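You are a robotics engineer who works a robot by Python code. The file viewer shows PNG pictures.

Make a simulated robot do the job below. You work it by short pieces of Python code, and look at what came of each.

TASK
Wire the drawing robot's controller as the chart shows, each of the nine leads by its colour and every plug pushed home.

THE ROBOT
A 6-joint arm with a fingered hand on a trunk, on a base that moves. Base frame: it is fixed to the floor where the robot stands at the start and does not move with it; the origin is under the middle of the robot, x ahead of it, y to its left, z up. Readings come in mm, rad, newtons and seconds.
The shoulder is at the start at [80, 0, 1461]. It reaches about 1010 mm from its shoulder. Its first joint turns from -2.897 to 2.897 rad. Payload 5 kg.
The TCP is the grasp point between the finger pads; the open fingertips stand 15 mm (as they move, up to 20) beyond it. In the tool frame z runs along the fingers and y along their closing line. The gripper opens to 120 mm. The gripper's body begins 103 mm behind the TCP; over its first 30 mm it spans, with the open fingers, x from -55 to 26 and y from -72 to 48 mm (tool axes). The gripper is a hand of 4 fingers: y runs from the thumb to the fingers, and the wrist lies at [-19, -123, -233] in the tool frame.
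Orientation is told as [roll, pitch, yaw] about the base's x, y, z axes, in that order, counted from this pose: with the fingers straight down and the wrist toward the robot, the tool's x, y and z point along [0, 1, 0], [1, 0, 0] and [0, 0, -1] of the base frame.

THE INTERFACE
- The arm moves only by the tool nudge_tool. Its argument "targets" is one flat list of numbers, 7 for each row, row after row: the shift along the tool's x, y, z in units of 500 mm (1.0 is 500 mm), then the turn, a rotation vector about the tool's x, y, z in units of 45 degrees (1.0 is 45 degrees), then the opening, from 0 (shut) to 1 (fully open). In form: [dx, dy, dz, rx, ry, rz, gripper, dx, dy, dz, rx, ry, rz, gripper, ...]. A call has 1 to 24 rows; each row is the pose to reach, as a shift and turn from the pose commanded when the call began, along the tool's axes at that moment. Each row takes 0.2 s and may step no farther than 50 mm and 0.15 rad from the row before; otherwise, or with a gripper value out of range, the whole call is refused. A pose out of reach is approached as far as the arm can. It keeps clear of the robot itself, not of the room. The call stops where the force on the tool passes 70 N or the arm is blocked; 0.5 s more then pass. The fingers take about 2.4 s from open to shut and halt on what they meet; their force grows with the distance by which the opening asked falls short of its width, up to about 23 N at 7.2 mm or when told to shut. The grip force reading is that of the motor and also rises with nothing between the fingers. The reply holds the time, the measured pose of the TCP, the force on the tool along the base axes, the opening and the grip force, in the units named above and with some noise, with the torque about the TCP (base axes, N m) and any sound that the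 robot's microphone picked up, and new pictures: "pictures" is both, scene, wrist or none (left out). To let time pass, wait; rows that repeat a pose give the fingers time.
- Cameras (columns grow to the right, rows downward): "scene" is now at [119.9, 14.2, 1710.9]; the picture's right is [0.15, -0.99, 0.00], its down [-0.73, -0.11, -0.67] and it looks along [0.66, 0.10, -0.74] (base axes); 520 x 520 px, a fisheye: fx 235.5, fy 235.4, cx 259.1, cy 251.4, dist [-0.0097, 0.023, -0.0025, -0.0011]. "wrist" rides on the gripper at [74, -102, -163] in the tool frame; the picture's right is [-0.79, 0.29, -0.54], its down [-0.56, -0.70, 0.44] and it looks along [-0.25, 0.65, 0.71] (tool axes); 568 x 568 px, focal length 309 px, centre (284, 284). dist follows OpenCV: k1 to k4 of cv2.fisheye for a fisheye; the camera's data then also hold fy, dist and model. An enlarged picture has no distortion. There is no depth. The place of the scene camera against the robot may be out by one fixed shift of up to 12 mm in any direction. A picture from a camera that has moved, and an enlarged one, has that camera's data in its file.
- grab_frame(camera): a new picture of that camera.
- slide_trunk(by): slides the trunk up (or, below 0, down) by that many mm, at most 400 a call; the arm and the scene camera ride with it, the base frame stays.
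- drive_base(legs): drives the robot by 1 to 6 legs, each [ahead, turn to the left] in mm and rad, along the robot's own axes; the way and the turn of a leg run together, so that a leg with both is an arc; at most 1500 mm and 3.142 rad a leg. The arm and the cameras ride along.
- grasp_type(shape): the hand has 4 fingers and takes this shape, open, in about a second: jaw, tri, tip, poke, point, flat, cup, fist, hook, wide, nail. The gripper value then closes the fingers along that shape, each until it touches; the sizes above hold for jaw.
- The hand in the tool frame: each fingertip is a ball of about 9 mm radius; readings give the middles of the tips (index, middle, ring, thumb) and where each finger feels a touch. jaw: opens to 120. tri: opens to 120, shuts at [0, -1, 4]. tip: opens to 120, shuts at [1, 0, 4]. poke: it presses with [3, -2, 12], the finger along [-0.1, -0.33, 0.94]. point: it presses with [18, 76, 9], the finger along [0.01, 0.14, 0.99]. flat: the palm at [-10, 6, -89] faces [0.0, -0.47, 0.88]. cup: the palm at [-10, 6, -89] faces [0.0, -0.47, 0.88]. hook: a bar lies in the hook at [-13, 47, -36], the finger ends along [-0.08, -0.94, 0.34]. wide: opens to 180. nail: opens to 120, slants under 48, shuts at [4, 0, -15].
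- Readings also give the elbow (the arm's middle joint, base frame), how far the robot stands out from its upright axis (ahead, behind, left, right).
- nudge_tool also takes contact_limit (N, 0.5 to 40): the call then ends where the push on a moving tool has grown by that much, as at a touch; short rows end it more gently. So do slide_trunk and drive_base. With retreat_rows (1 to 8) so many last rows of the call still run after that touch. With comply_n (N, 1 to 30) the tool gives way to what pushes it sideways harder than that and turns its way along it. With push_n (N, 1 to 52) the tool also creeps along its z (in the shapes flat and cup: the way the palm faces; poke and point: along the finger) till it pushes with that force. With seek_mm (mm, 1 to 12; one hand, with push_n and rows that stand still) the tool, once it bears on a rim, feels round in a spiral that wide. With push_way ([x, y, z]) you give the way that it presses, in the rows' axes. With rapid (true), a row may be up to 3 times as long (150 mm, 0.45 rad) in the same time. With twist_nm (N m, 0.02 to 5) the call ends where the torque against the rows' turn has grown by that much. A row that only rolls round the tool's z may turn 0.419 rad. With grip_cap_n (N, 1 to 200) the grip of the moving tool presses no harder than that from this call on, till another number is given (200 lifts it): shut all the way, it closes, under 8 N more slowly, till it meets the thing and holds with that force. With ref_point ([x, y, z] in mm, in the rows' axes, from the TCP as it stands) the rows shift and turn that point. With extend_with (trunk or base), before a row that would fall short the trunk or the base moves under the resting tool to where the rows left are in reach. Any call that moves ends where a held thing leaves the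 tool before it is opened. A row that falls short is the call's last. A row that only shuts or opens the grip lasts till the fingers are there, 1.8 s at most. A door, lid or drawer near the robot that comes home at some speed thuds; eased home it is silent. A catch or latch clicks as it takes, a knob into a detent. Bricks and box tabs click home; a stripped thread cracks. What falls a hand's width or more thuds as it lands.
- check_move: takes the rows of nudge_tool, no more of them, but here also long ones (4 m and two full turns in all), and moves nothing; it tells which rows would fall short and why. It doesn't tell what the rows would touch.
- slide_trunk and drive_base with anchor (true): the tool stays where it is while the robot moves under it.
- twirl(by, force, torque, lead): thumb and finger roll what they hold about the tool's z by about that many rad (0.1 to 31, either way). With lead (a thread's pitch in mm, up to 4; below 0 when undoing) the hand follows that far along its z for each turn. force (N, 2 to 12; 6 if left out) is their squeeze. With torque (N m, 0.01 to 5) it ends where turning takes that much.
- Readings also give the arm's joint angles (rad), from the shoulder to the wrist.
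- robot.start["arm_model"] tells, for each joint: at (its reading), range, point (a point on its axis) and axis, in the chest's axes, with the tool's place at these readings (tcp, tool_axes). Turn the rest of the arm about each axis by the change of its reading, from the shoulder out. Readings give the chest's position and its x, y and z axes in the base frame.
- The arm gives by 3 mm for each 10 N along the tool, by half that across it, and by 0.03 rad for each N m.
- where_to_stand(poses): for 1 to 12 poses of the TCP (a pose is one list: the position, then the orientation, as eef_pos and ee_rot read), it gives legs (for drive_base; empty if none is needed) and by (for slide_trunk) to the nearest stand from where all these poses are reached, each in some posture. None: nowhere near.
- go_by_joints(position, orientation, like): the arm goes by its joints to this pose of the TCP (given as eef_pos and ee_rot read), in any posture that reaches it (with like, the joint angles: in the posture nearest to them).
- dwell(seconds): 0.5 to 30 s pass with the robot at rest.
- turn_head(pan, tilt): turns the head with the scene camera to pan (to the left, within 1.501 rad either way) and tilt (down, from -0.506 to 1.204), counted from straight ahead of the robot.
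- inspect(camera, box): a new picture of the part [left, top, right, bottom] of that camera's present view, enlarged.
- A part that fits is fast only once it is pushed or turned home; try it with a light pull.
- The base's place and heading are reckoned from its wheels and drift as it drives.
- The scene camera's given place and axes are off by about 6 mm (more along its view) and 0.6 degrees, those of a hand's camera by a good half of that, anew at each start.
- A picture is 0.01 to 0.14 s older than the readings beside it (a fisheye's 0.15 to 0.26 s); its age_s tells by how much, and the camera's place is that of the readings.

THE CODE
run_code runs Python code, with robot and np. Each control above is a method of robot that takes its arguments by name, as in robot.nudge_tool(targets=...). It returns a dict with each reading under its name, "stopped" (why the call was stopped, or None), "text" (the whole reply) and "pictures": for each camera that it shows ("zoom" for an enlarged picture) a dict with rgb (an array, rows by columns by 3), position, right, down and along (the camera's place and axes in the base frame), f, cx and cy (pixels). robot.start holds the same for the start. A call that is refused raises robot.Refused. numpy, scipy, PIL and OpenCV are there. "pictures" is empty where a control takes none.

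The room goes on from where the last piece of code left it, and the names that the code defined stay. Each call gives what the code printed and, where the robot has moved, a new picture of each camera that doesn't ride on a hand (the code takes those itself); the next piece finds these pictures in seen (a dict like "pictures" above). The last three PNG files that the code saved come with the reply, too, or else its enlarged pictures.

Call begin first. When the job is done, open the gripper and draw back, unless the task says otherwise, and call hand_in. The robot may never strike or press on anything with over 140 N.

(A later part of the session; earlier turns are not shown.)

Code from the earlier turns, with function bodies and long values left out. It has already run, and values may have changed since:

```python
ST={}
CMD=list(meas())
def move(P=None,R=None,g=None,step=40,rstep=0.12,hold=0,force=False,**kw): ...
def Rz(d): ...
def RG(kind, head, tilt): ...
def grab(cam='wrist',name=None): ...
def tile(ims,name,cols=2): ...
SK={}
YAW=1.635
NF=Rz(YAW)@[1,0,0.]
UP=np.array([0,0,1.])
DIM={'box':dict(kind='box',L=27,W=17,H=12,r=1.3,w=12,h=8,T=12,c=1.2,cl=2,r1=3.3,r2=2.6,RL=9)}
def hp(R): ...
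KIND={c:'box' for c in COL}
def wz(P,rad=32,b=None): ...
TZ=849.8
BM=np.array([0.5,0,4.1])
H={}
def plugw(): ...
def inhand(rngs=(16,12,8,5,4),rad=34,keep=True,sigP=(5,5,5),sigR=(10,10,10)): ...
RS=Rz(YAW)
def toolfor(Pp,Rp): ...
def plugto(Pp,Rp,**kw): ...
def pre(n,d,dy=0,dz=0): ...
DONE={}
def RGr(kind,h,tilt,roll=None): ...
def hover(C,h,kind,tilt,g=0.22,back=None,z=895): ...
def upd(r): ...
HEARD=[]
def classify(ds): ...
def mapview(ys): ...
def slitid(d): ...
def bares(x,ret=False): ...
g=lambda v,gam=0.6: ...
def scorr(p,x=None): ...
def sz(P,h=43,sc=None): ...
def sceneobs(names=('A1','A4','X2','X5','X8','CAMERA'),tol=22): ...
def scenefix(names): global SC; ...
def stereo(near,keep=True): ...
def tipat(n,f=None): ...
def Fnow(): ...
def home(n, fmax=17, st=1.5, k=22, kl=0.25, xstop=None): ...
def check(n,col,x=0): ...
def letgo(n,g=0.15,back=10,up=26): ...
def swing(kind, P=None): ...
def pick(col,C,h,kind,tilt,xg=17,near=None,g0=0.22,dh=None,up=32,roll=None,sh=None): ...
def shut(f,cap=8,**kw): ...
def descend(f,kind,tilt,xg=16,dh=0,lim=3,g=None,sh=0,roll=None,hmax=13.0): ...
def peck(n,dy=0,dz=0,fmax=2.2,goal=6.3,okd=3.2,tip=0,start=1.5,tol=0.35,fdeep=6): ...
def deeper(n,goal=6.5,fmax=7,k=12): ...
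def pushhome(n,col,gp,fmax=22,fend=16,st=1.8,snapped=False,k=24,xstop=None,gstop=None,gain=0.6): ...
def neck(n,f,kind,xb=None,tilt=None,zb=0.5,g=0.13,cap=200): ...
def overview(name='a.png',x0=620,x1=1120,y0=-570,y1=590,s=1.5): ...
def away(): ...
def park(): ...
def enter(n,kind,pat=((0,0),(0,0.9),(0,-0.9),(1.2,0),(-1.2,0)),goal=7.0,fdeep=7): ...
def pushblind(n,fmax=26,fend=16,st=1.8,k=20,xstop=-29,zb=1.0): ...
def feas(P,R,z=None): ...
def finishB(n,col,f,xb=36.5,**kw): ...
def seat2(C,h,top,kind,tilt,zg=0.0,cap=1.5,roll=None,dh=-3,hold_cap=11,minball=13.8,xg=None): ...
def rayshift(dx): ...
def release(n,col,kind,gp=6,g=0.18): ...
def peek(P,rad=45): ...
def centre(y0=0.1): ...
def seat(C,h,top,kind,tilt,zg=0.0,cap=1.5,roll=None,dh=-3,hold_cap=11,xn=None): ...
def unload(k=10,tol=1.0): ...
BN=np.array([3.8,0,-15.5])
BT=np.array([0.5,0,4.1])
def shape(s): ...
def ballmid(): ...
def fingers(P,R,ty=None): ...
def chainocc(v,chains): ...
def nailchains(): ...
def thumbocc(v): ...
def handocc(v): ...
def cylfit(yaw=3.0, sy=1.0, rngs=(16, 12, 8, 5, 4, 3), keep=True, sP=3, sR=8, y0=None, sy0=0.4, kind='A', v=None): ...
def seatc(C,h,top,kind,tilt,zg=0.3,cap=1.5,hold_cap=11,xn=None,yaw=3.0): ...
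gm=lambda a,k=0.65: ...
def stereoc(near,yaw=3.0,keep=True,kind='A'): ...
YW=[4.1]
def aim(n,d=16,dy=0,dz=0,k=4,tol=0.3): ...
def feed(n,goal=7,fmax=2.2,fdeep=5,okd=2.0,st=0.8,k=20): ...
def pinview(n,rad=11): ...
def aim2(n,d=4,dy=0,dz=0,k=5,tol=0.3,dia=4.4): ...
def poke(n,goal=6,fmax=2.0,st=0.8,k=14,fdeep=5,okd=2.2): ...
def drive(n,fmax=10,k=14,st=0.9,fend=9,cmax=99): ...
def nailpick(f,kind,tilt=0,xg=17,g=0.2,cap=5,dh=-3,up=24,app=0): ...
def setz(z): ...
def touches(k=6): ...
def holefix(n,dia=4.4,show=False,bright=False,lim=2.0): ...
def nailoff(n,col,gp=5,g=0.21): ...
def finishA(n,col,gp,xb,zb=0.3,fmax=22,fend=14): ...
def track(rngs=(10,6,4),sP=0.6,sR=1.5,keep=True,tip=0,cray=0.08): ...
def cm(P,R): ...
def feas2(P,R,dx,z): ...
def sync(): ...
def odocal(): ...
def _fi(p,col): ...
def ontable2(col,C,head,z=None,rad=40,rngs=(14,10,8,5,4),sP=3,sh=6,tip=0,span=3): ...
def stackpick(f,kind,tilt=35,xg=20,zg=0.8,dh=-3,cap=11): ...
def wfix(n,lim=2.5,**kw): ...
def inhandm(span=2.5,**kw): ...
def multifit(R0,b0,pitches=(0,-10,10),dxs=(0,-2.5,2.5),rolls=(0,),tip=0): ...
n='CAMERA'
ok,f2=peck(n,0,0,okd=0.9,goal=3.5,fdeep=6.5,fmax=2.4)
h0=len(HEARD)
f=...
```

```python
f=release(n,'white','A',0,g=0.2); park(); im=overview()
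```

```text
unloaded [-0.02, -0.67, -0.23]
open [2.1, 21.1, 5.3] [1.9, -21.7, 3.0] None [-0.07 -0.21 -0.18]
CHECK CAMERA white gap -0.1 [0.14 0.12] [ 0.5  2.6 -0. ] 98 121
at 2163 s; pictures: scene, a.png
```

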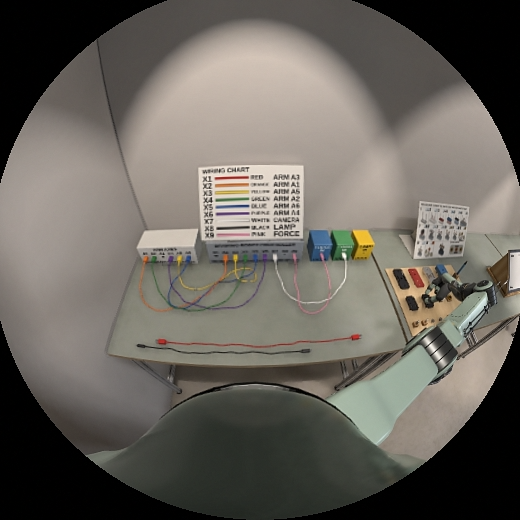

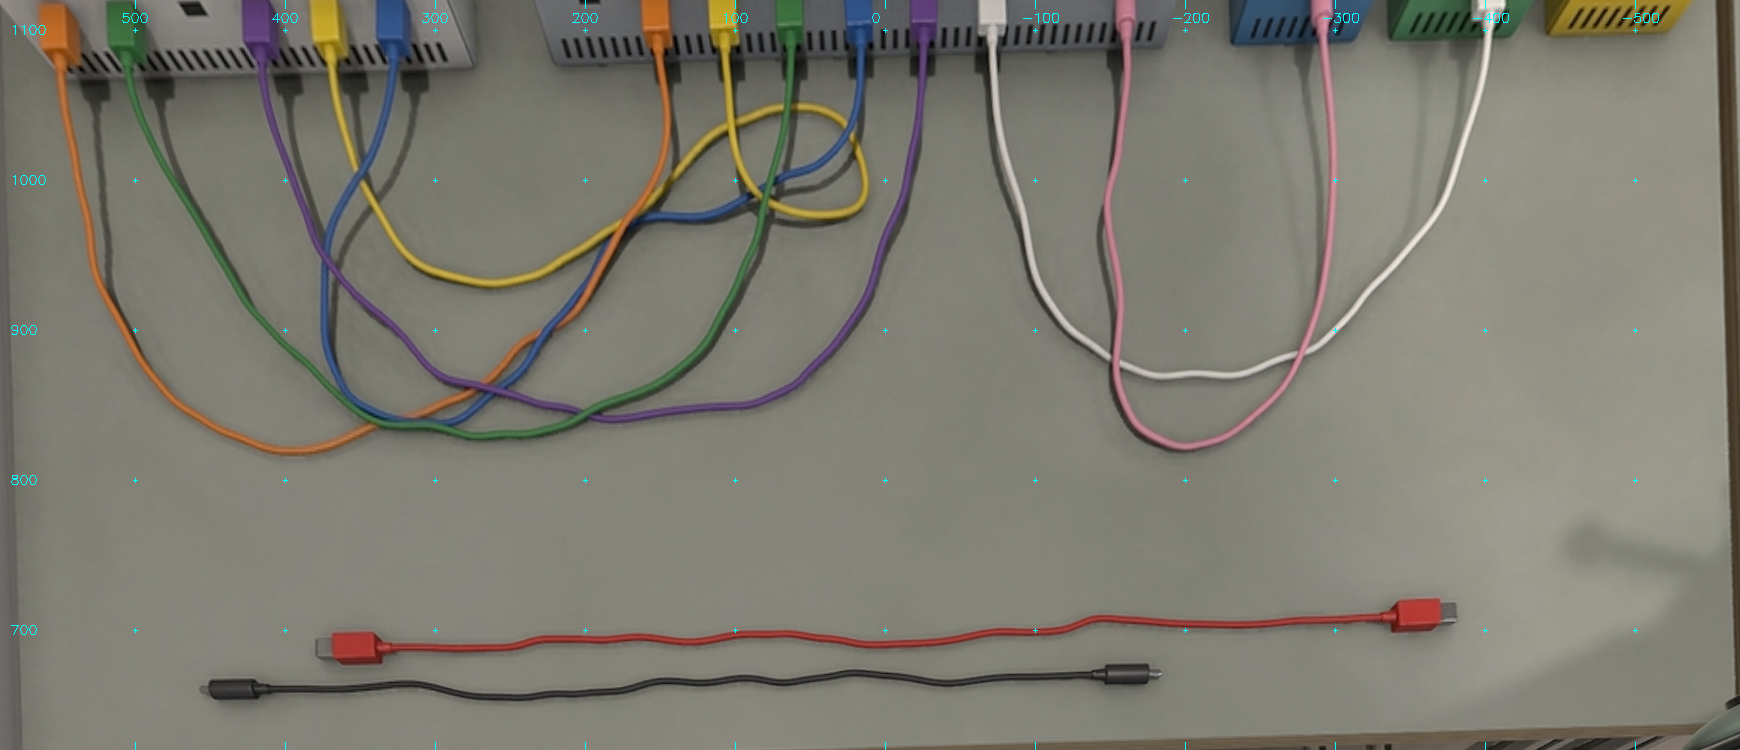

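```python
print(DIM,KIND,SK,BM,BT,BN)
overview();
```

```text
{'box': {'kind': 'box', 'L': 27.9, 'W': 16.75, 'H': 14.15, 'r': 1.54, 'w': 11.445312048037474, 'h': 8.6049157876559, 'T': 12.704591128801942, 'c': 0.793329538610611, 'cl': 1.726339949155724, 'r1': 3.3, 'r2': 2.6, 'RL': 8.8}, 'pink': {'kind': 'cyl', 'L': 28.6, 'W': 12.55, 'H': 12.55, 'r': 1.0, 'w': 3.5, 'h': 3.5, 'T': 13.2, 'c': 1.0, 'cl': 2, 'r1': 3.8, 'r2': 2.8, 'RL': 9}, 'white': {'kind': 'box', 'L': 28.15, 'W': 17.05, 'H': 10.0, 'r': 1.5, 'w': 11.8, 'h': 4.6, 'T': 8.6, 'c': 0.6, 'cl': 1.2, 'r1': 3.9, 'r2': 3.0, 'RL': 8.8}} {'purple': 'box', 'red': 'box', 'orange': 'box', 'yellow': 'box', 'green': 'box', 'blue': 'box', 'pink': 'pink', 'white': 'white'} {'X1': array([1077.87,  185.39,  899.9 ]), 'X2': array([1079.07,  143.42,  899.9 ]), 'X3': array([1080.26,  101.46,  899.9 ]), 'X4': array([1081.46,   59.5 ,  899.9 ]), 'X5': array([1082.65,   17.53,  899.9 ]), 'X6': array([1083.85,  -24.43,  899.9 ]), 'X7': array([1085.04,  -66.39,  899.9 ]), 'X8': array([1086.24, -108.36,  899.9 ]), 'X9': array([1087.43, -150.32,  899.9 ]), 'A6': array([1074.42,  307.37,  899.88]), 'A1': array([1068.4 ,  517.44,  899.88]), 'A2': array([1069.61,  475.42,  899.88]), 'A3': array([1070.81,  433.41,  899.88]), 'A4': array([1072.01,  391.39,  899.88]), 'A5': array([1073.21,  349.38,  899.88]), 'FORCE': array([1090.95, -272.86,  899.9 ]), 'CAMERA': array([1093.94, -377.66,  899.9 ]), 'LAMP': array([1096.93, -482.44,  899.9 ])} [0.5 0.  4.1] [0.5 0.  4.1] [  3.8   0.  -15.5]
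at 2163 s; pictures: a.png
```

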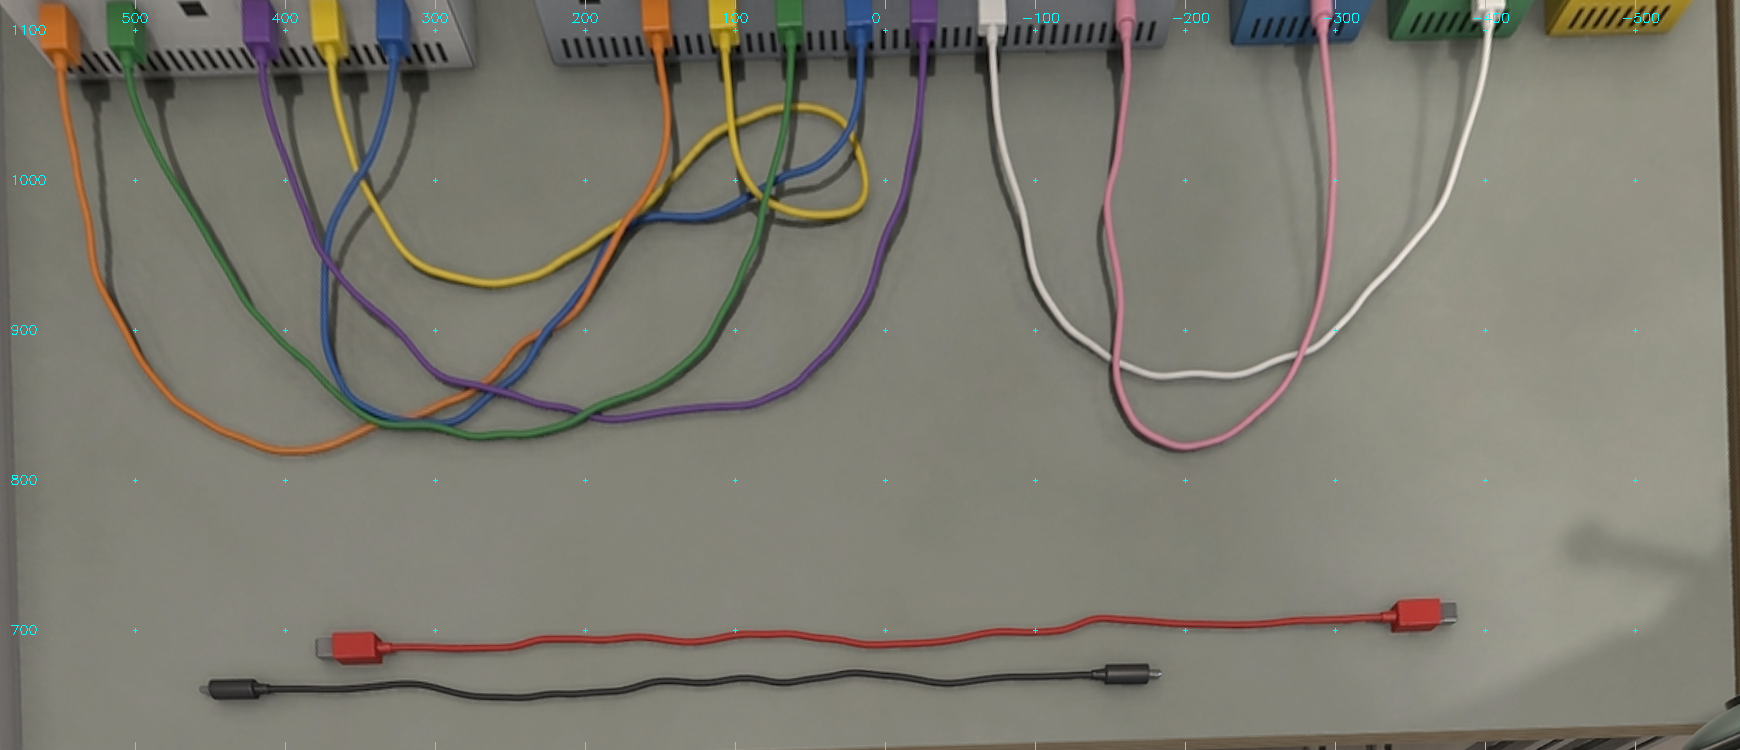

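```python
for P,R in (([670,-160,895],RGr('B',-90,30)),([709,-353,870],RGr('B',-88,30)),([670,-160,875],RGr('B',-70,38))):
    print(feas2(P,R,0,1370)); print(cm(P,R))
```

```text
(2.44, 0.12, 40)
would fall short: row 1 (row 1: the arm would meet the robot's body; short by 49.0 mm and 0.087 rad; no clear posture reaches the last pose from here; it does with the base -100.0 mm ahead and 0.0 to the left; it does with the too
(2.07, 0.49, 15)
every row is in reach
fingertips at the last pose, as now bent (base frame): [[733.0, -352.0, 865.0], [704.0, -334.0, 924.0], [699.0, -348.0, 942.0], [690.0, -354.0, 866.0]]
(2.39, 0.18, 21)
would fall short: row 1 (row 1: the arm would meet the robot's body; short by 66.0 mm and 0.175 rad; no clear posture reaches the last pose from here; it does with the base -100.0 mm ahead and 0.0 to the left; it does with the too
at 2163 s; pictures: scene
```

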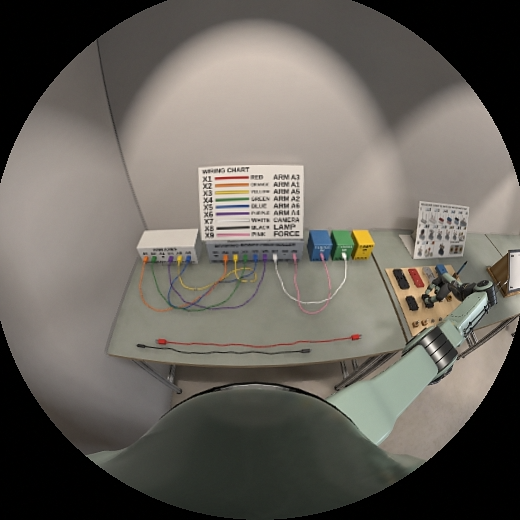

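```python
RX=RGr('B',YAW,35)
for dx in (-40,-70,-100):
  for z in (1300,1370,1440):
    print(dx,z,[feas2(P,R,dx,z) for P,R in (([709,-353,862],RGr('B',-88,30)),([670,-160,868],RGr('B',-70,38)),([670,-160,868],RGr('B',-55,38)),(SK['X1']-NF*20,RX),(SK['A3']-NF*20,RX),([686,348,862],RGr('A',91,12)),([661,435,868],RGr('B',65,38)))])
```

```text
-40 1300 [(2.12, 0.45, 7), (2.48, 0.09, 14), (2.46, 0.11, 14), (1.14, 0.71, 4), (0.73, 0.69, 4), (2.12, 0.36, 8), (1.7, 0.22, 14)]
-40 1370 [(1.98, 0.58, 7), (2.31, 0.26, 14), (2.29, 0.28, 14), (0.98, 0.85, 4), (0.36, 0.32, 4), (1.99, 0.56, 8), (1.56, 0.33, 14)]
-40 1440 [(1.81, 0.76, 7), (2.12, 0.45, 14), (2.1, 0.47, 14), (0.73, 0.69, 4), None, (1.83, 0.74, 8), (1.38, 0.44, 14)]
-70 1300 [(2.06, 0.51, 7), (2.42, 0.14, 14), (2.4, 0.16, 14), (0.96, 0.78, 4), None, (2.06, 0.39, 8), (1.61, 0.21, 14)]
-70 1370 [(1.92, 0.65, 7), (2.26, 0.31, 14), (2.24, 0.32, 14), (0.76, 0.72, 4), None, (1.93, 0.58, 8), (1.46, 0.32, 14)]
-70 1440 [(1.75, 0.82, 7), (2.07, 0.5, 14), (2.05, 0.51, 14), None, None, (1.77, 0.78, 8), (1.27, 0.44, 14)]
-100 1300 [(1.99, 0.58, 7), (2.36, 0.21, 14), (2.35, 0.22, 14), (0.7, 0.67, 4), None, (1.99, 0.42, 8), (1.51, 0.22, 14)]
-100 1370 [(1.85, 0.71, 7), (2.2, 0.37, 14), (2.19, 0.38, 14), (0.23, 0.19, 4), None, (1.87, 0.61, 8), (1.36, 0.32, 14)]
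-100 1440 [(1.68, 0.88, 7), (2.02, 0.55, 14), (2.0, 0.56, 14), None, None, (1.71, 0.8, 8), (1.16, 0.44, 14)]
at 2163 s; pictures: none, as the robot has not moved
```

```python
print(cm([670,-160,868],RGr('B',-90,38)));print(cm([670,-160,868],RGr('B',-50,38)));print(cm([670,-160,868],RGr('B',-50,25)))
print(robot.where_to_stand(poses=[list(map(float,np.r_[P,ST['ee_rot']])) for P in ([780,-640,990],)])['text'][:300])
for h,t in((-90,38),(-70,38),(-50,38),(-110,38),(-88,30)):
    R=RGr('B',h,t); print(h,t,np.array([670,-160,868])+R@[-19,-123,-233])
print(ST.keys())
```

```text
would fall short: row 1 (row 1: the arm would meet the robot's body; short by 78.0 mm and 0.175 rad; no clear posture reaches the last pose from here; it does with the base -100.0 mm ahead and 0.0 to the left; it does with the too
would fall short: row 1 (row 1: the arm would meet the robot's body; short by 30.0 mm and 0.087 rad; the last pose is in reach with the trunk moved by -100.0 mm; with extend_with the robot looks for a place from which the rows are
every row is in reach
fingertips at the last pose, as now bent (base frame): [[689.0, -145.0, 863.0], [659.0, -153.0, 923.0], [665.0, -168.0, 940.0], [657.0, -174.0, 863.0]]
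legs: [[0.0, -1.107], [167.7, 0.0], [0.0, 1.107]]
by: 0.0
-90 38 [ 536.95  -31.52 1056.6 ]
-70 38 [ 501.03  -84.78 1056.6 ]
-50 38 [ 485.49 -147.11 1056.6 ]
-110 38 [ 588.91    6.24 1056.6 ]
-88 30 [ 532.7   -64.69 1072.56]
dict_keys(['stopped', 'time_s', 'eef_pos', 'ee_rot', 'contact_force', 'torque', 'finger_gap', 'gripper_force', 'shape', 'fingertips', 'joint angles', 'elbow', 'trunk travel left (down, up)', 'robot x, y, heading', 'stands out', 'chest position', 'chest axes', 'head pan, tilt', "joints allow a turn about the tool's z of", 'out of reach, approached as far as the arm can', 'mean force'])
at 2163 s; pictures: scene
```

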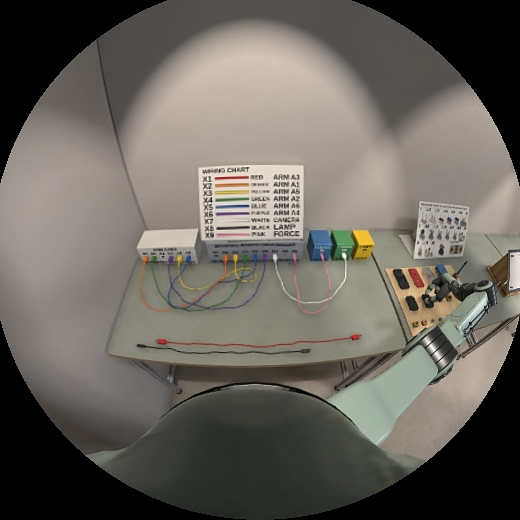

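```python
move([860,-300,990],RG('A',80,10),hold=2); sync()
r=upd(robot.drive_base(legs=[[-80,0]])); print(r['stopped'],r['robot x, y, heading'],r['chest position']); sync()
odocal()
```

```text
None [189.4, -3.0, -0.005] [188.4, -1.9, 1369.8]
fix [-0.2   1.15  0.5 ] [ 0.22 -0.01 -0.1 ] 7 [] res 0.06 0.11
fix [ 0.64  0.69 -0.5 ] [-0.51 -0.03  0.23] 15 [] res 0.07 0.12
fix [1.63 0.61 0.34] [-0.5  -0.12  0.74] 3 [] res 0.03 0.06
[array([1.18, 0.37, 0.16]), np.float64(-0.11292364988921783)]
at 2174 s; pictures: scene, 5648_zoom.png, 5649_zoom.png, 5650_zoom.png
```

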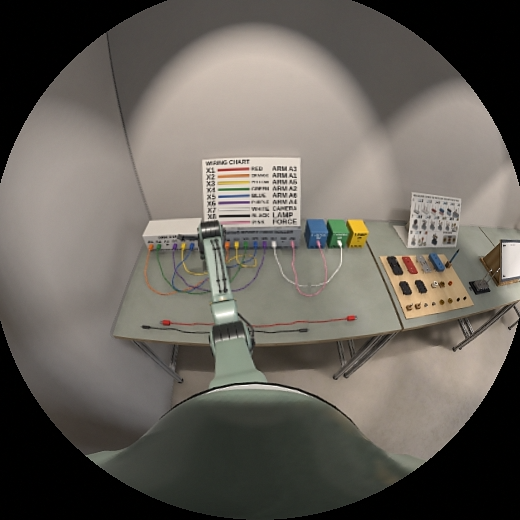

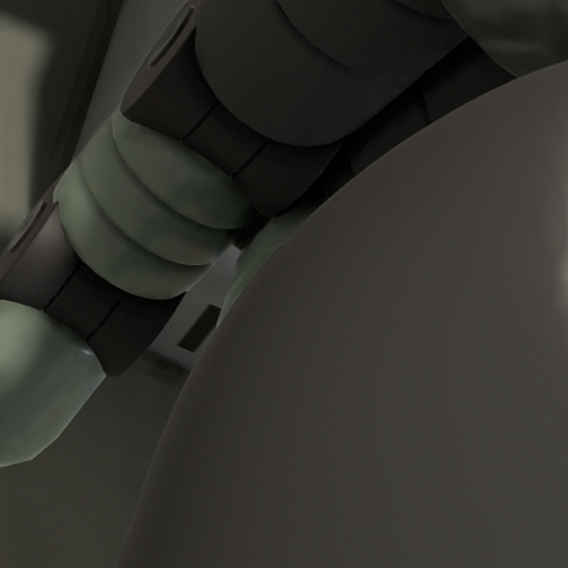

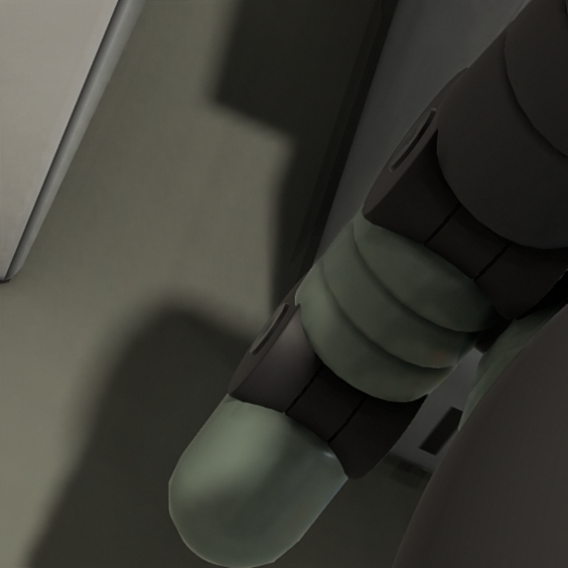

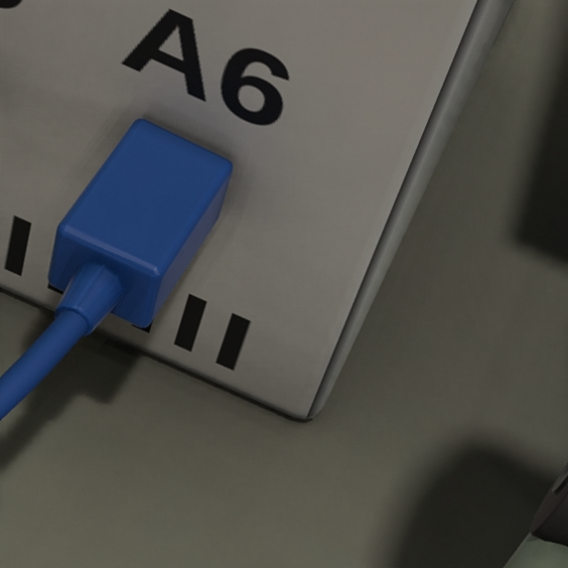

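```python
move([850,-100,970],RG('B',-70,20),hold=1)
print(cm([670,-160,868],RGr('B',-70,38)))
KIND['black']='black'; DIM['black']=dict(DIM['pink']); DIM['black'].update(W=11.5,H=11.5,w=5.5,h=5.5,T=9.5,L=28.5,r1=3.5,r2=2.6)
r=hover((670,-160),-90,'B',25,z=890); print(r['stopped'])
f=ontable2('black',(670,-160),-90); v1=wz([670,-160,TZ+6],32)
tile([f['im'],gm(v1['rgb'],0.6)],'a.png')
```

```text
every row is in reach
fingertips at the last pose, as now bent (base frame): [[693.0, -158.0, 864.0], [657.0, -142.0, 919.0], [656.0, -155.0, 939.0], [652.0, -173.0, 864.0]]
None
black centre [ 671.67 -161.3   855.74] hpr [-90.4   1.    0. ] fit 52 91 0.71
at 2179 s; pictures: scene, a.png
```

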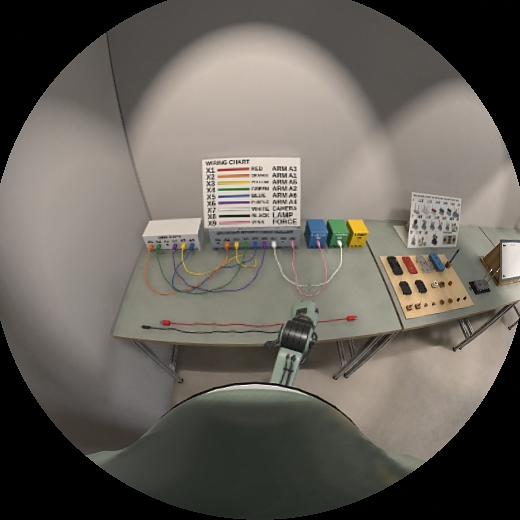

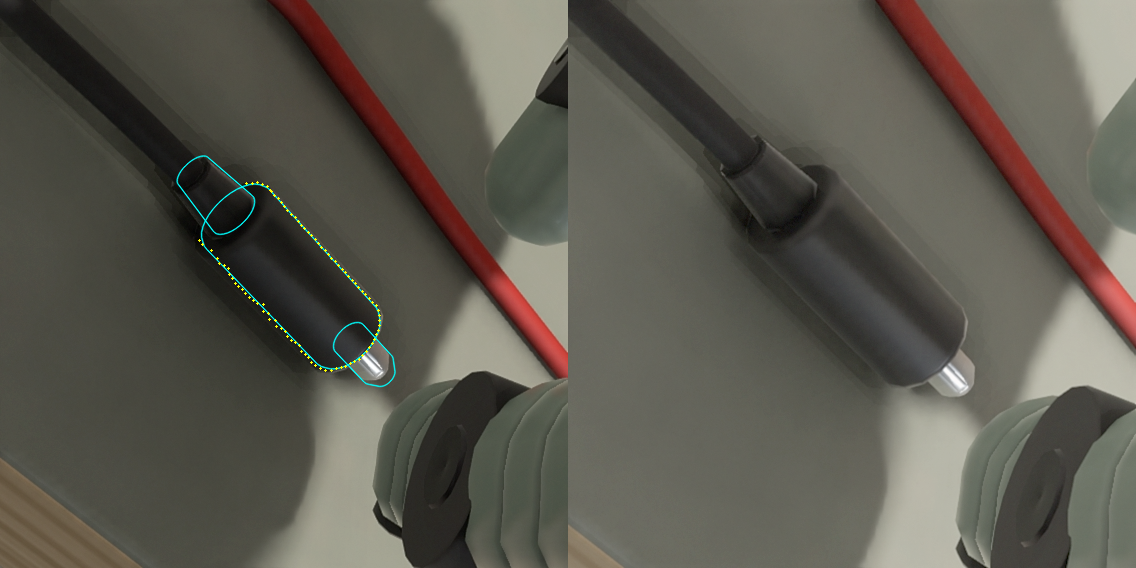

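```python
DIM['black'].update(W=12.5,H=12.5,T=8.0); fb=ontable2('black',(671.7,-161.3),-90.4,span=1.5)
move(CMD[0]+[20,-60,20]); YW[0]=None
ims=pick('red',(709,-353),-88,'B',30,xg=19,near=None,up=28); tile([fb['im']]+ims,'a.png',3)
```

```text
black centre [ 671.04 -160.65  855.89] hpr [-89.1   0.2  -0. ] fit 63 95 0.66
red centre [ 708.05 -352.94  856.85] hpr [-87.5  -0.1  -0.3] fit 136 141 0.25 to face 385.0
STOPPED: stopped in row 6: the force on the tool changed by as much a
ball height 13.2 touch [None, None, None, [3.3, -26.5, 15.9]] F [-0.5, -1.0, 2.2]
gap 14.3 gf 3.5 tips [2.5, 16.5, 4.5] [-0.5, -15.8, 2.7] touch [[1.8, 10.2, 6.4], None, None, [-0.4, -8.5, 4.4]]
lifted 14.3 [[1.0, 8.3, 4.6], None, None, [0.2, -8.2, 3.6]]
in hand: hpr [-89.4   0.7  -3. ] ball in plug [-20.01  -1.24   5.52] change [-0.33  2.61  0.61 -2.76 -0.73 -1.9 ] fit 59 60 0.18
at 2190 s; pictures: scene, a.png
```

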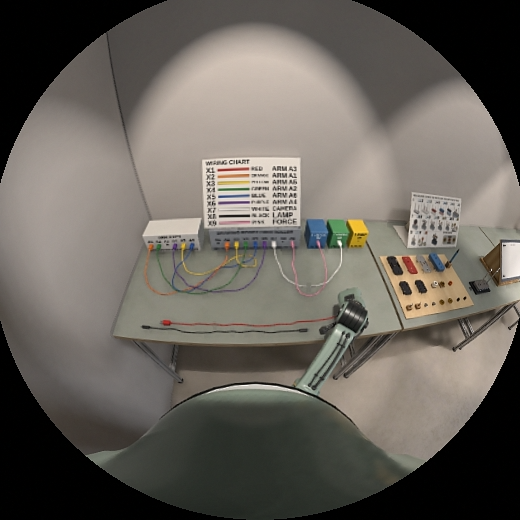

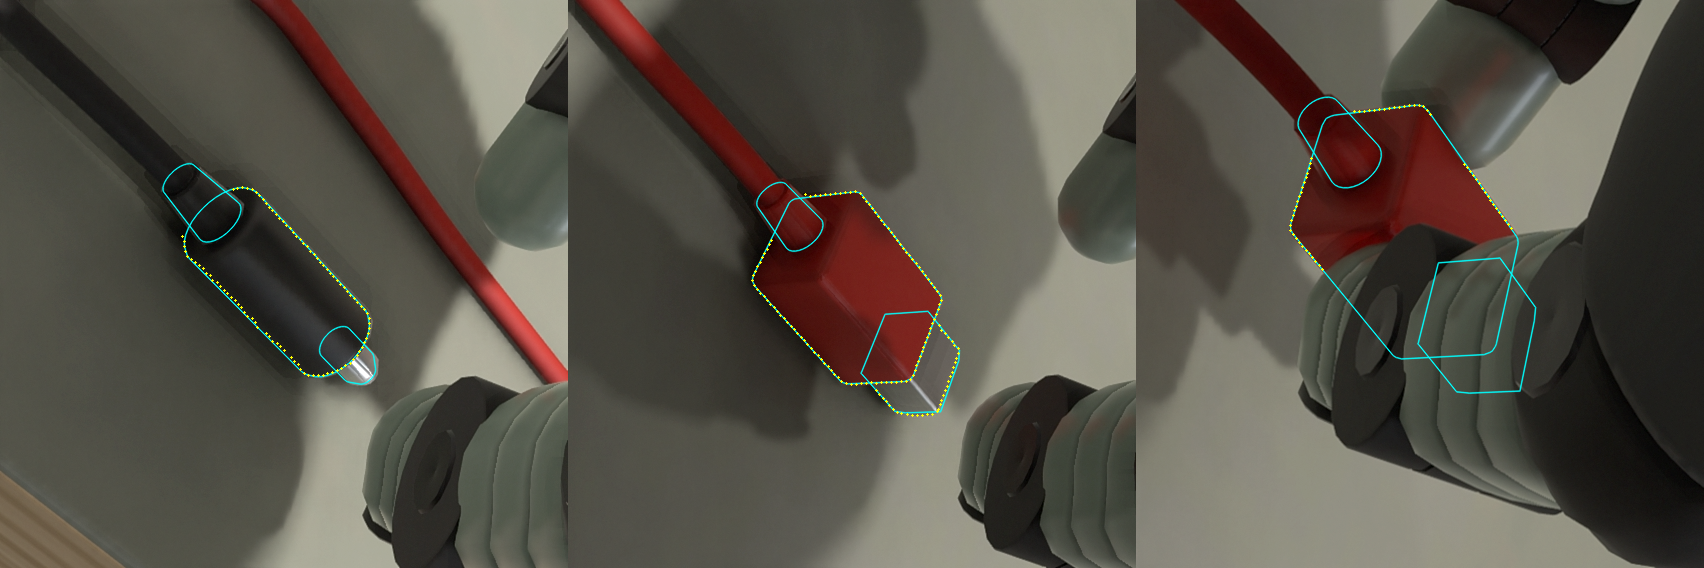

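```python
plugto([745,-330,915],Rz(-115),step=15,rstep=0.08)
plugto([735,-260,930],Rz(-128),step=15,rstep=0.08)
plugto([690,-185,915],Rz(-122),step=15,rstep=0.08,hold=2); sync()
f=inhand(); overview(); tile([f['im']],'b.png',1); print(ST['finger_gap'],ST.get('touch'))
```

```text
in hand: hpr [-123.5    2.    -0. ] ball in plug [-20.14  -1.79   6.59] change [ 0.37  0.41 -0.88 -0.2  -1.83 -1.08] fit 47 51 0.31
12.5 [[2.8, 8.9, 4.8], None, None, [1.0, -8.2, 4.5]]
at 2195 s; pictures: scene, a.png, b.png
```

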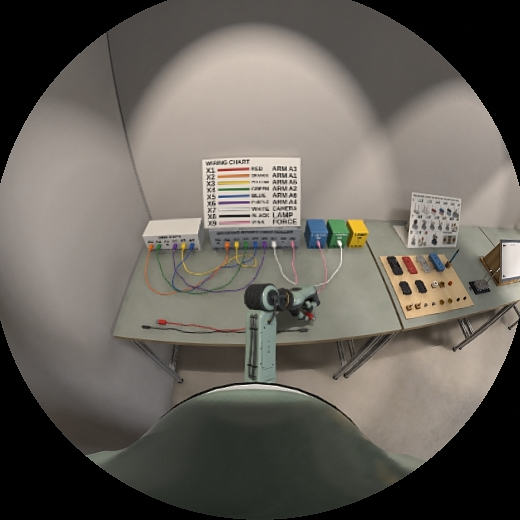

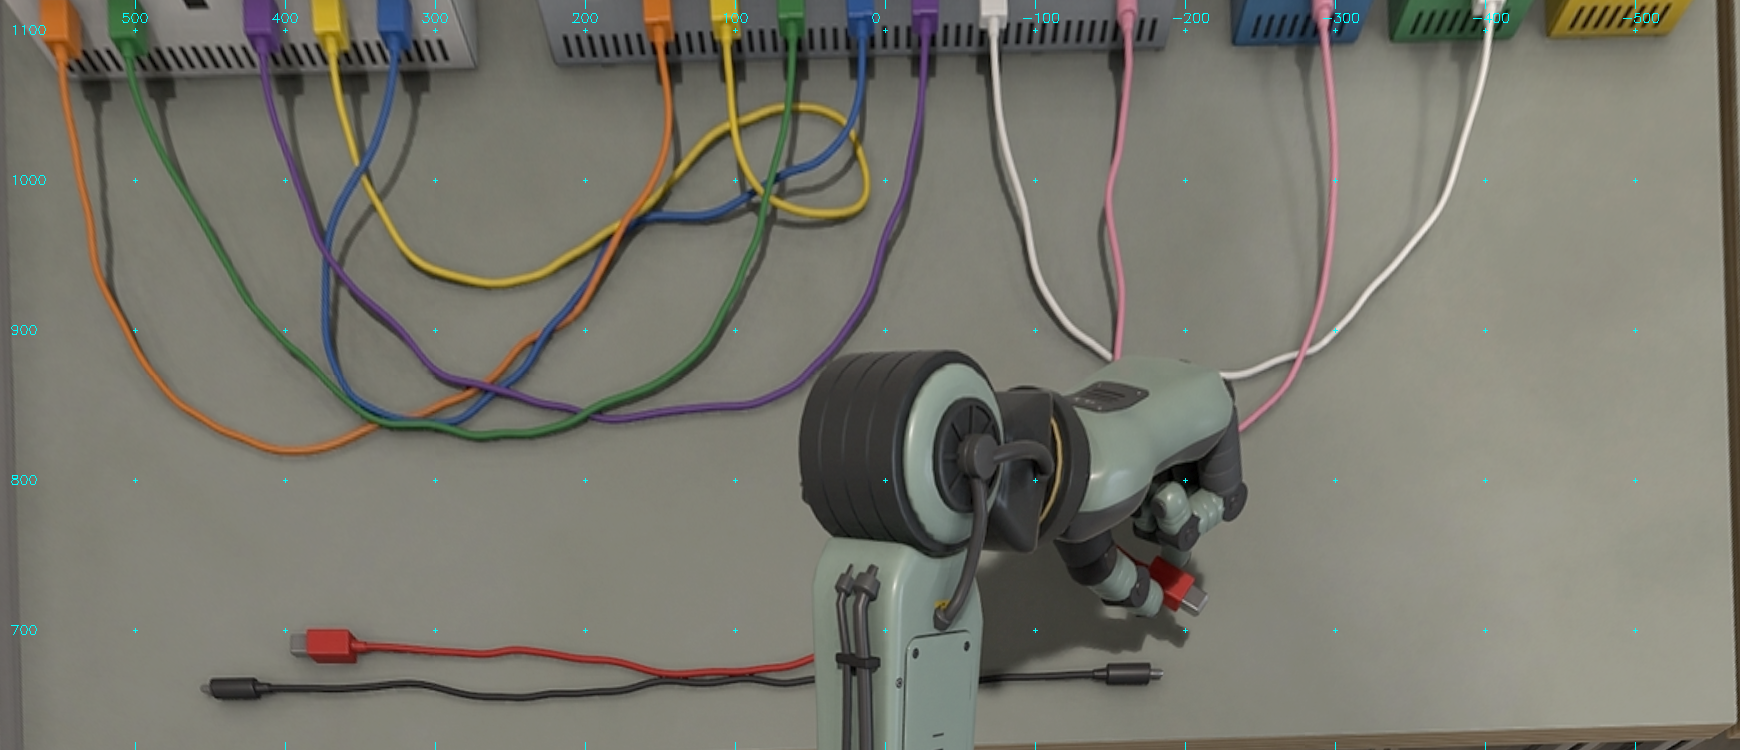

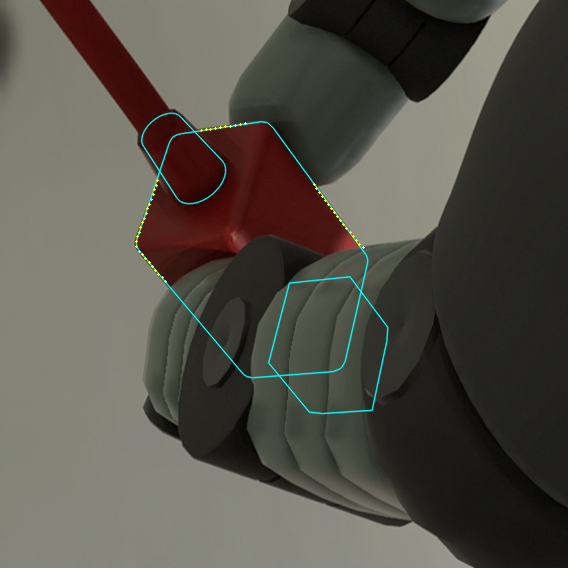

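```python
ims=seat((671.3,-161.0),-115,TZ+12.5,'B',38,xn=19); tile(ims,'a.png',3)
```

```text
STOPPED: stopped in row 6: the force on the tool changed by as much a
rest -0.6 [-0.1, 0.5, 1.6]
in hand: hpr [-113.4   -0.     1.2] ball in plug [-17.89   0.75   3.77] change [-2.23 -2.36  2.81  1.29 -0.06  1.46] fit 57 72 0.31
slid 12.9 1.2 [-0.3, -0.7, 0.2]
tight 14.3 4.9 [0.4, -0.1, 0.5]
in hand: hpr [-122.7    4.4   -4.8] ball in plug [-19.32  -0.54  -0.18] change [ 0.62 -0.29  0.65 -5.15 -4.06 -7.87] fit 53 56 0.19
14.4 4.9 [0.75 0.7  0.52 0.88 0.88 1.52]
at 2206 s; pictures: scene, a.png
```

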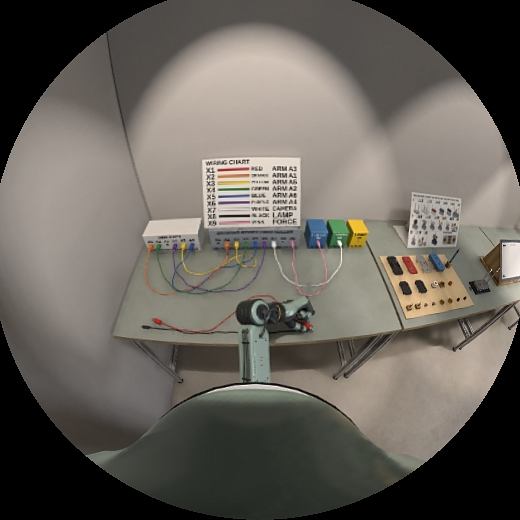

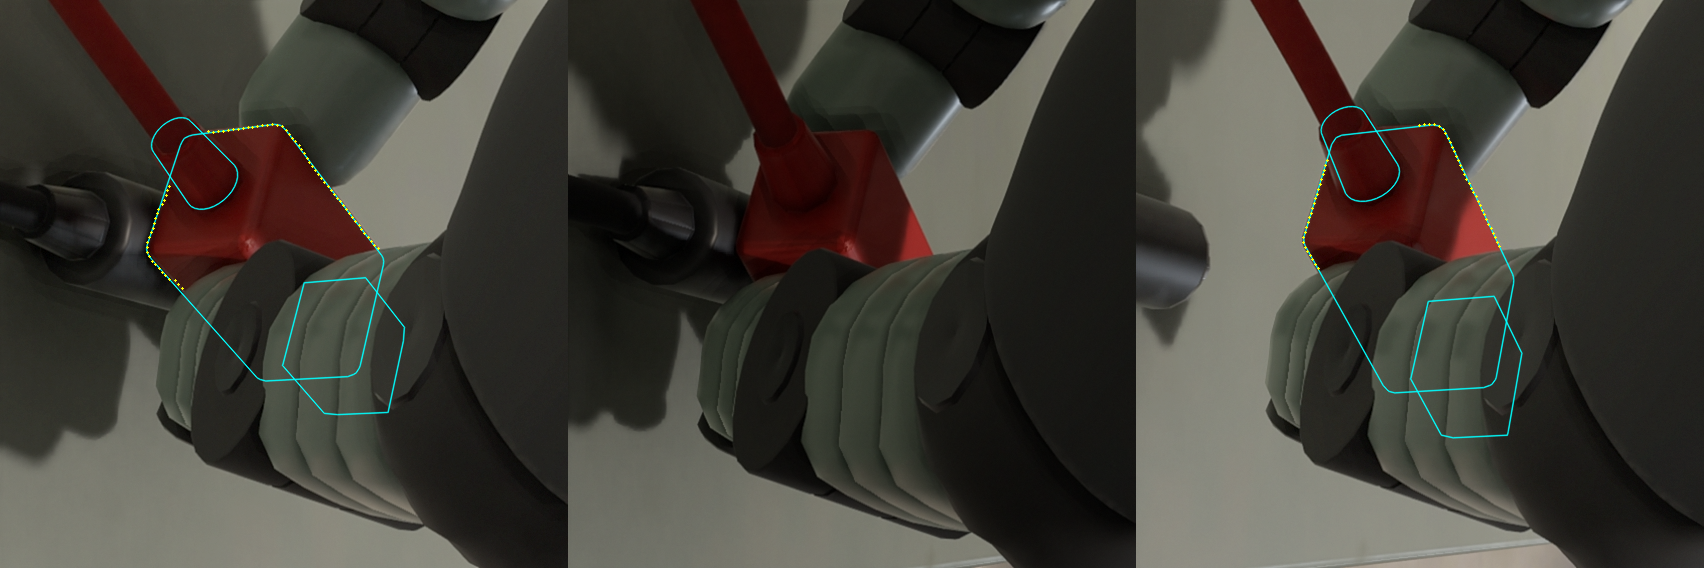

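```python
plugto([740,-190,940],Rz(-100),step=15,rstep=0.08)
plugto([930,-170,965],Rz(-45),step=18,rstep=0.08)
plugto([1000,20,965],Rz(-15),step=18,rstep=0.08)
plugto([1020,180,945],Rz(0),step=18,rstep=0.08,hold=2); sync()
f=inhand(); overview(); tile([f['im']],'b.png',1); print(ST['finger_gap'],ST.get('touch'),ST['joint angles'])
```

```text
in hand: hpr [0.  3.9 0.1] ball in plug [-18.89   0.03   0.08] change [-0.44 -0.57  0.07 -0.17 -3.89 -0.08] fit 53 61 0.19
11.7 [[2.2, 9.0, 4.5], None, None, [1.3, -7.6, 3.8]] [-0.033, 0.7, 0.0, 1.126, 0.834, -1.314, -1.787]
at 2216 s; pictures: scene, a.png, b.png
```

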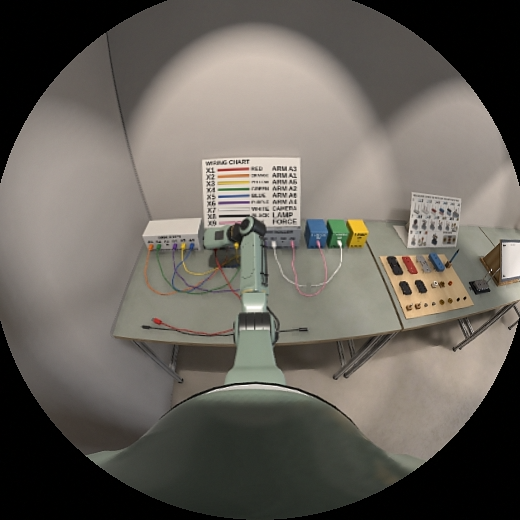

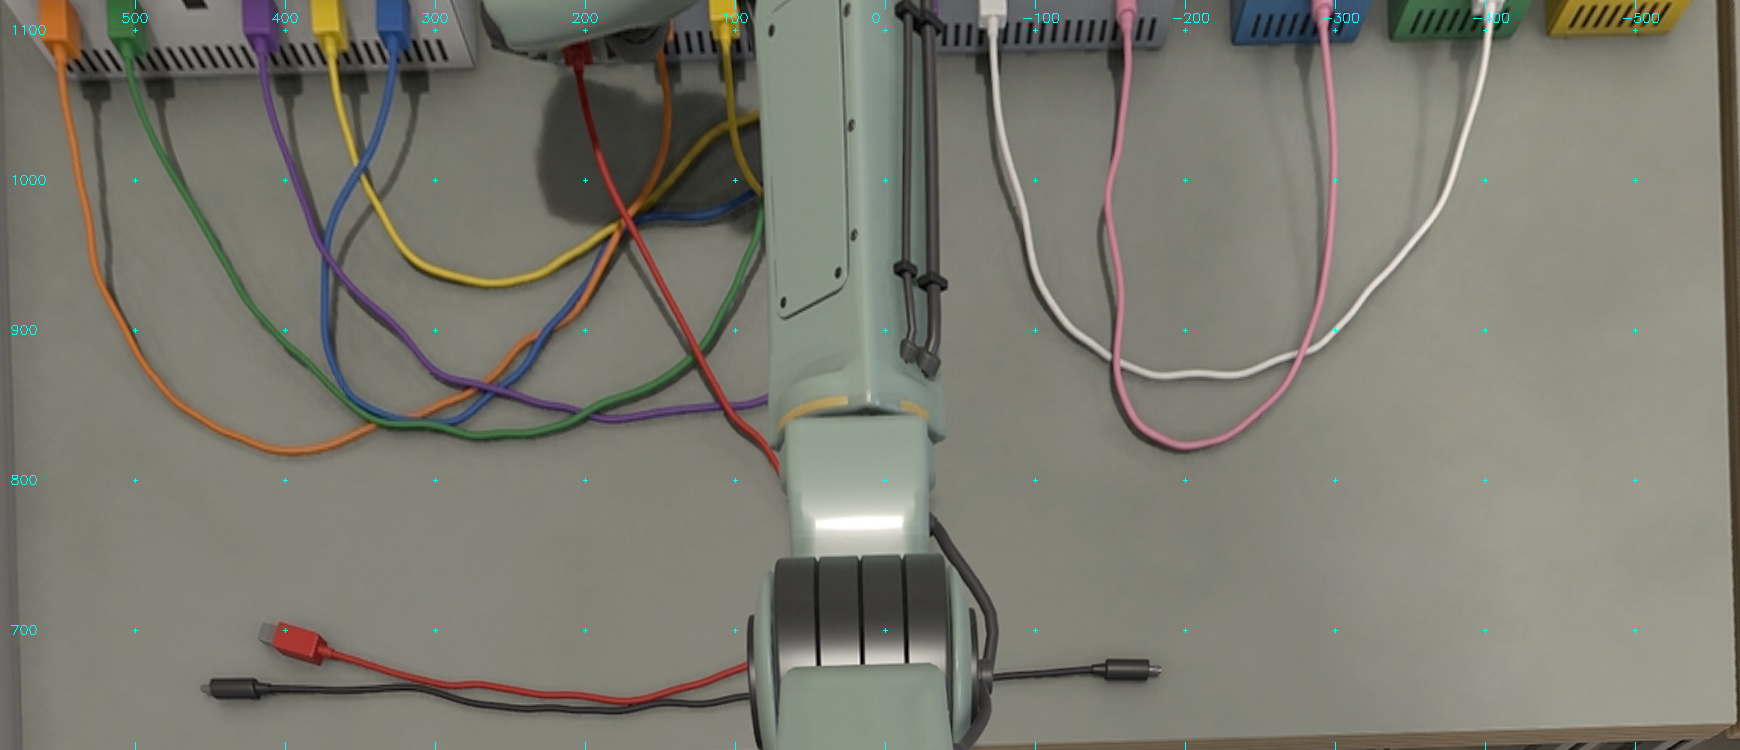

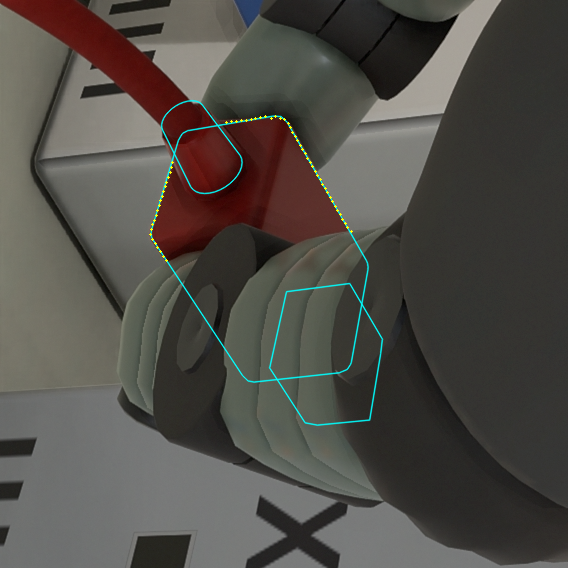

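```python
n='X1'; YW[0]=None
print(feas2(*toolfor(pre(n,-12),RS),0,1370))
plugto(pre(n,24,0,14),RS,step=10,rstep=0.06); plugto(pre(n,22),RS,step=6,hold=3,contact_limit=4); sync(); wfix(n); m=touches(); f=inhand(sigP=(2,2,2),sigR=(4,4,3)); centre(-(m[1]+m[4])/2-0.3); YW[0]=float(np.degrees(np.arcsin(-H['R'][1,0]))); print(YW)
plugto(pre(n,10),RS,step=5,hold=3); sync(); wfix(n); f2=track(sP=1,sR=3); print(tipat(n),hp(RS.T@plugw()[1]),Fnow())
tile([f['im'],f2['im'],gm(grab('wrist')['rgb'])],'a.png',3)
```

```text
None
fix [-0.35 -0.02 -1.08] [-0.71  0.37  0.38] 7 [] res 0.09 0.2
touch [1.9 9.3 3.9] [ 0.  -7.9  3.8] tips [ 2.  14.5  5. ] [  0.1 -15.9   3.8] gf 5.0 6
in hand: hpr [ 1.4 -0.2 -1.2] ball in plug [-19.29  -0.17  -0.11] change [ 0.4   0.18  0.15 -1.01  0.38 -0.17] fit 51 59 0.23
centred by 1.4 [-20.27  -1.01   0.43]
[4.177797302362204]
fix [-1.47 -0.64 -0.65] [-0.23  0.45  0.83] 9 [] res 0.04 0.07
[-11.02  -0.75   0.32] [0.1 0.  0.7] [ 0.44  0.32 -0.01]
at 2223 s; pictures: scene, a.png
```

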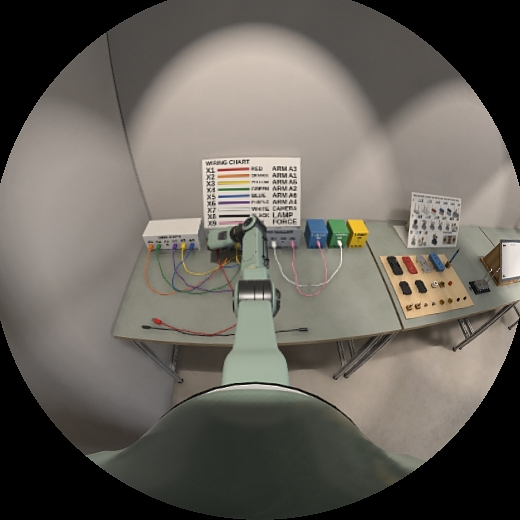

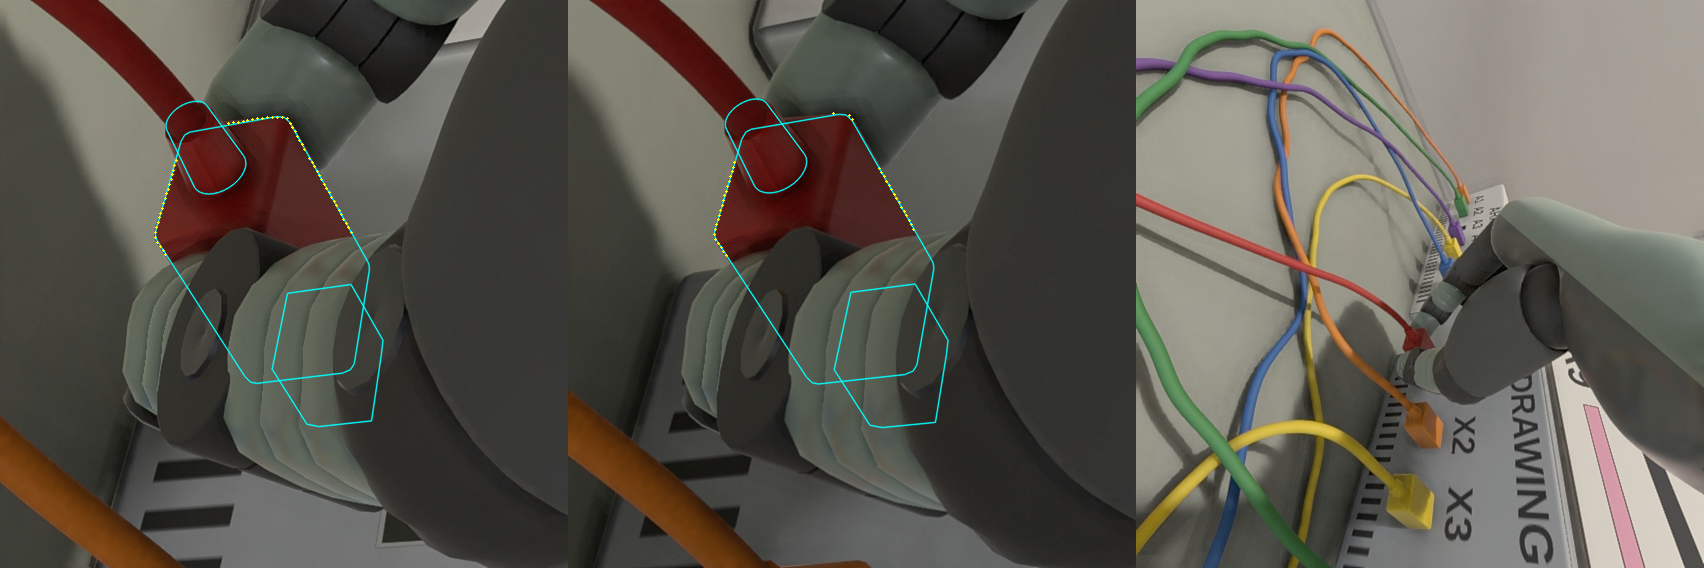

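```python
print(ST['joint angles'],ST['chest position'])
for z in (1250,1300,1370):
    print(z,[feas2(*toolfor(pre(n,d),RS),0,z) for d in (10,0,-7,-14)], feas2(SK[n]-NF*30,RGr('B',YAW-2,25,2),0,z))
```

```text
[-0.026, 0.906, 0.0, 0.609, 0.92, -1.182, -2.007] [186.5, -2.6, 1369.1]
1250 [(0.95, 0.61, 25), (0.87, 0.63, 15), (0.82, 0.65, 8), (0.75, 0.67, 1)] (0.83, 0.63, 3)
1300 [(0.85, 0.69, 25), (0.76, 0.72, 15), (0.69, 0.66, 8), (0.61, 0.57, 1)] (0.73, 0.69, 3)
1370 [(0.61, 0.57, 25), (0.45, 0.41, 15), None, None] (0.41, 0.38, 3)
at 2223 s; pictures: none, as the robot has not moved
```

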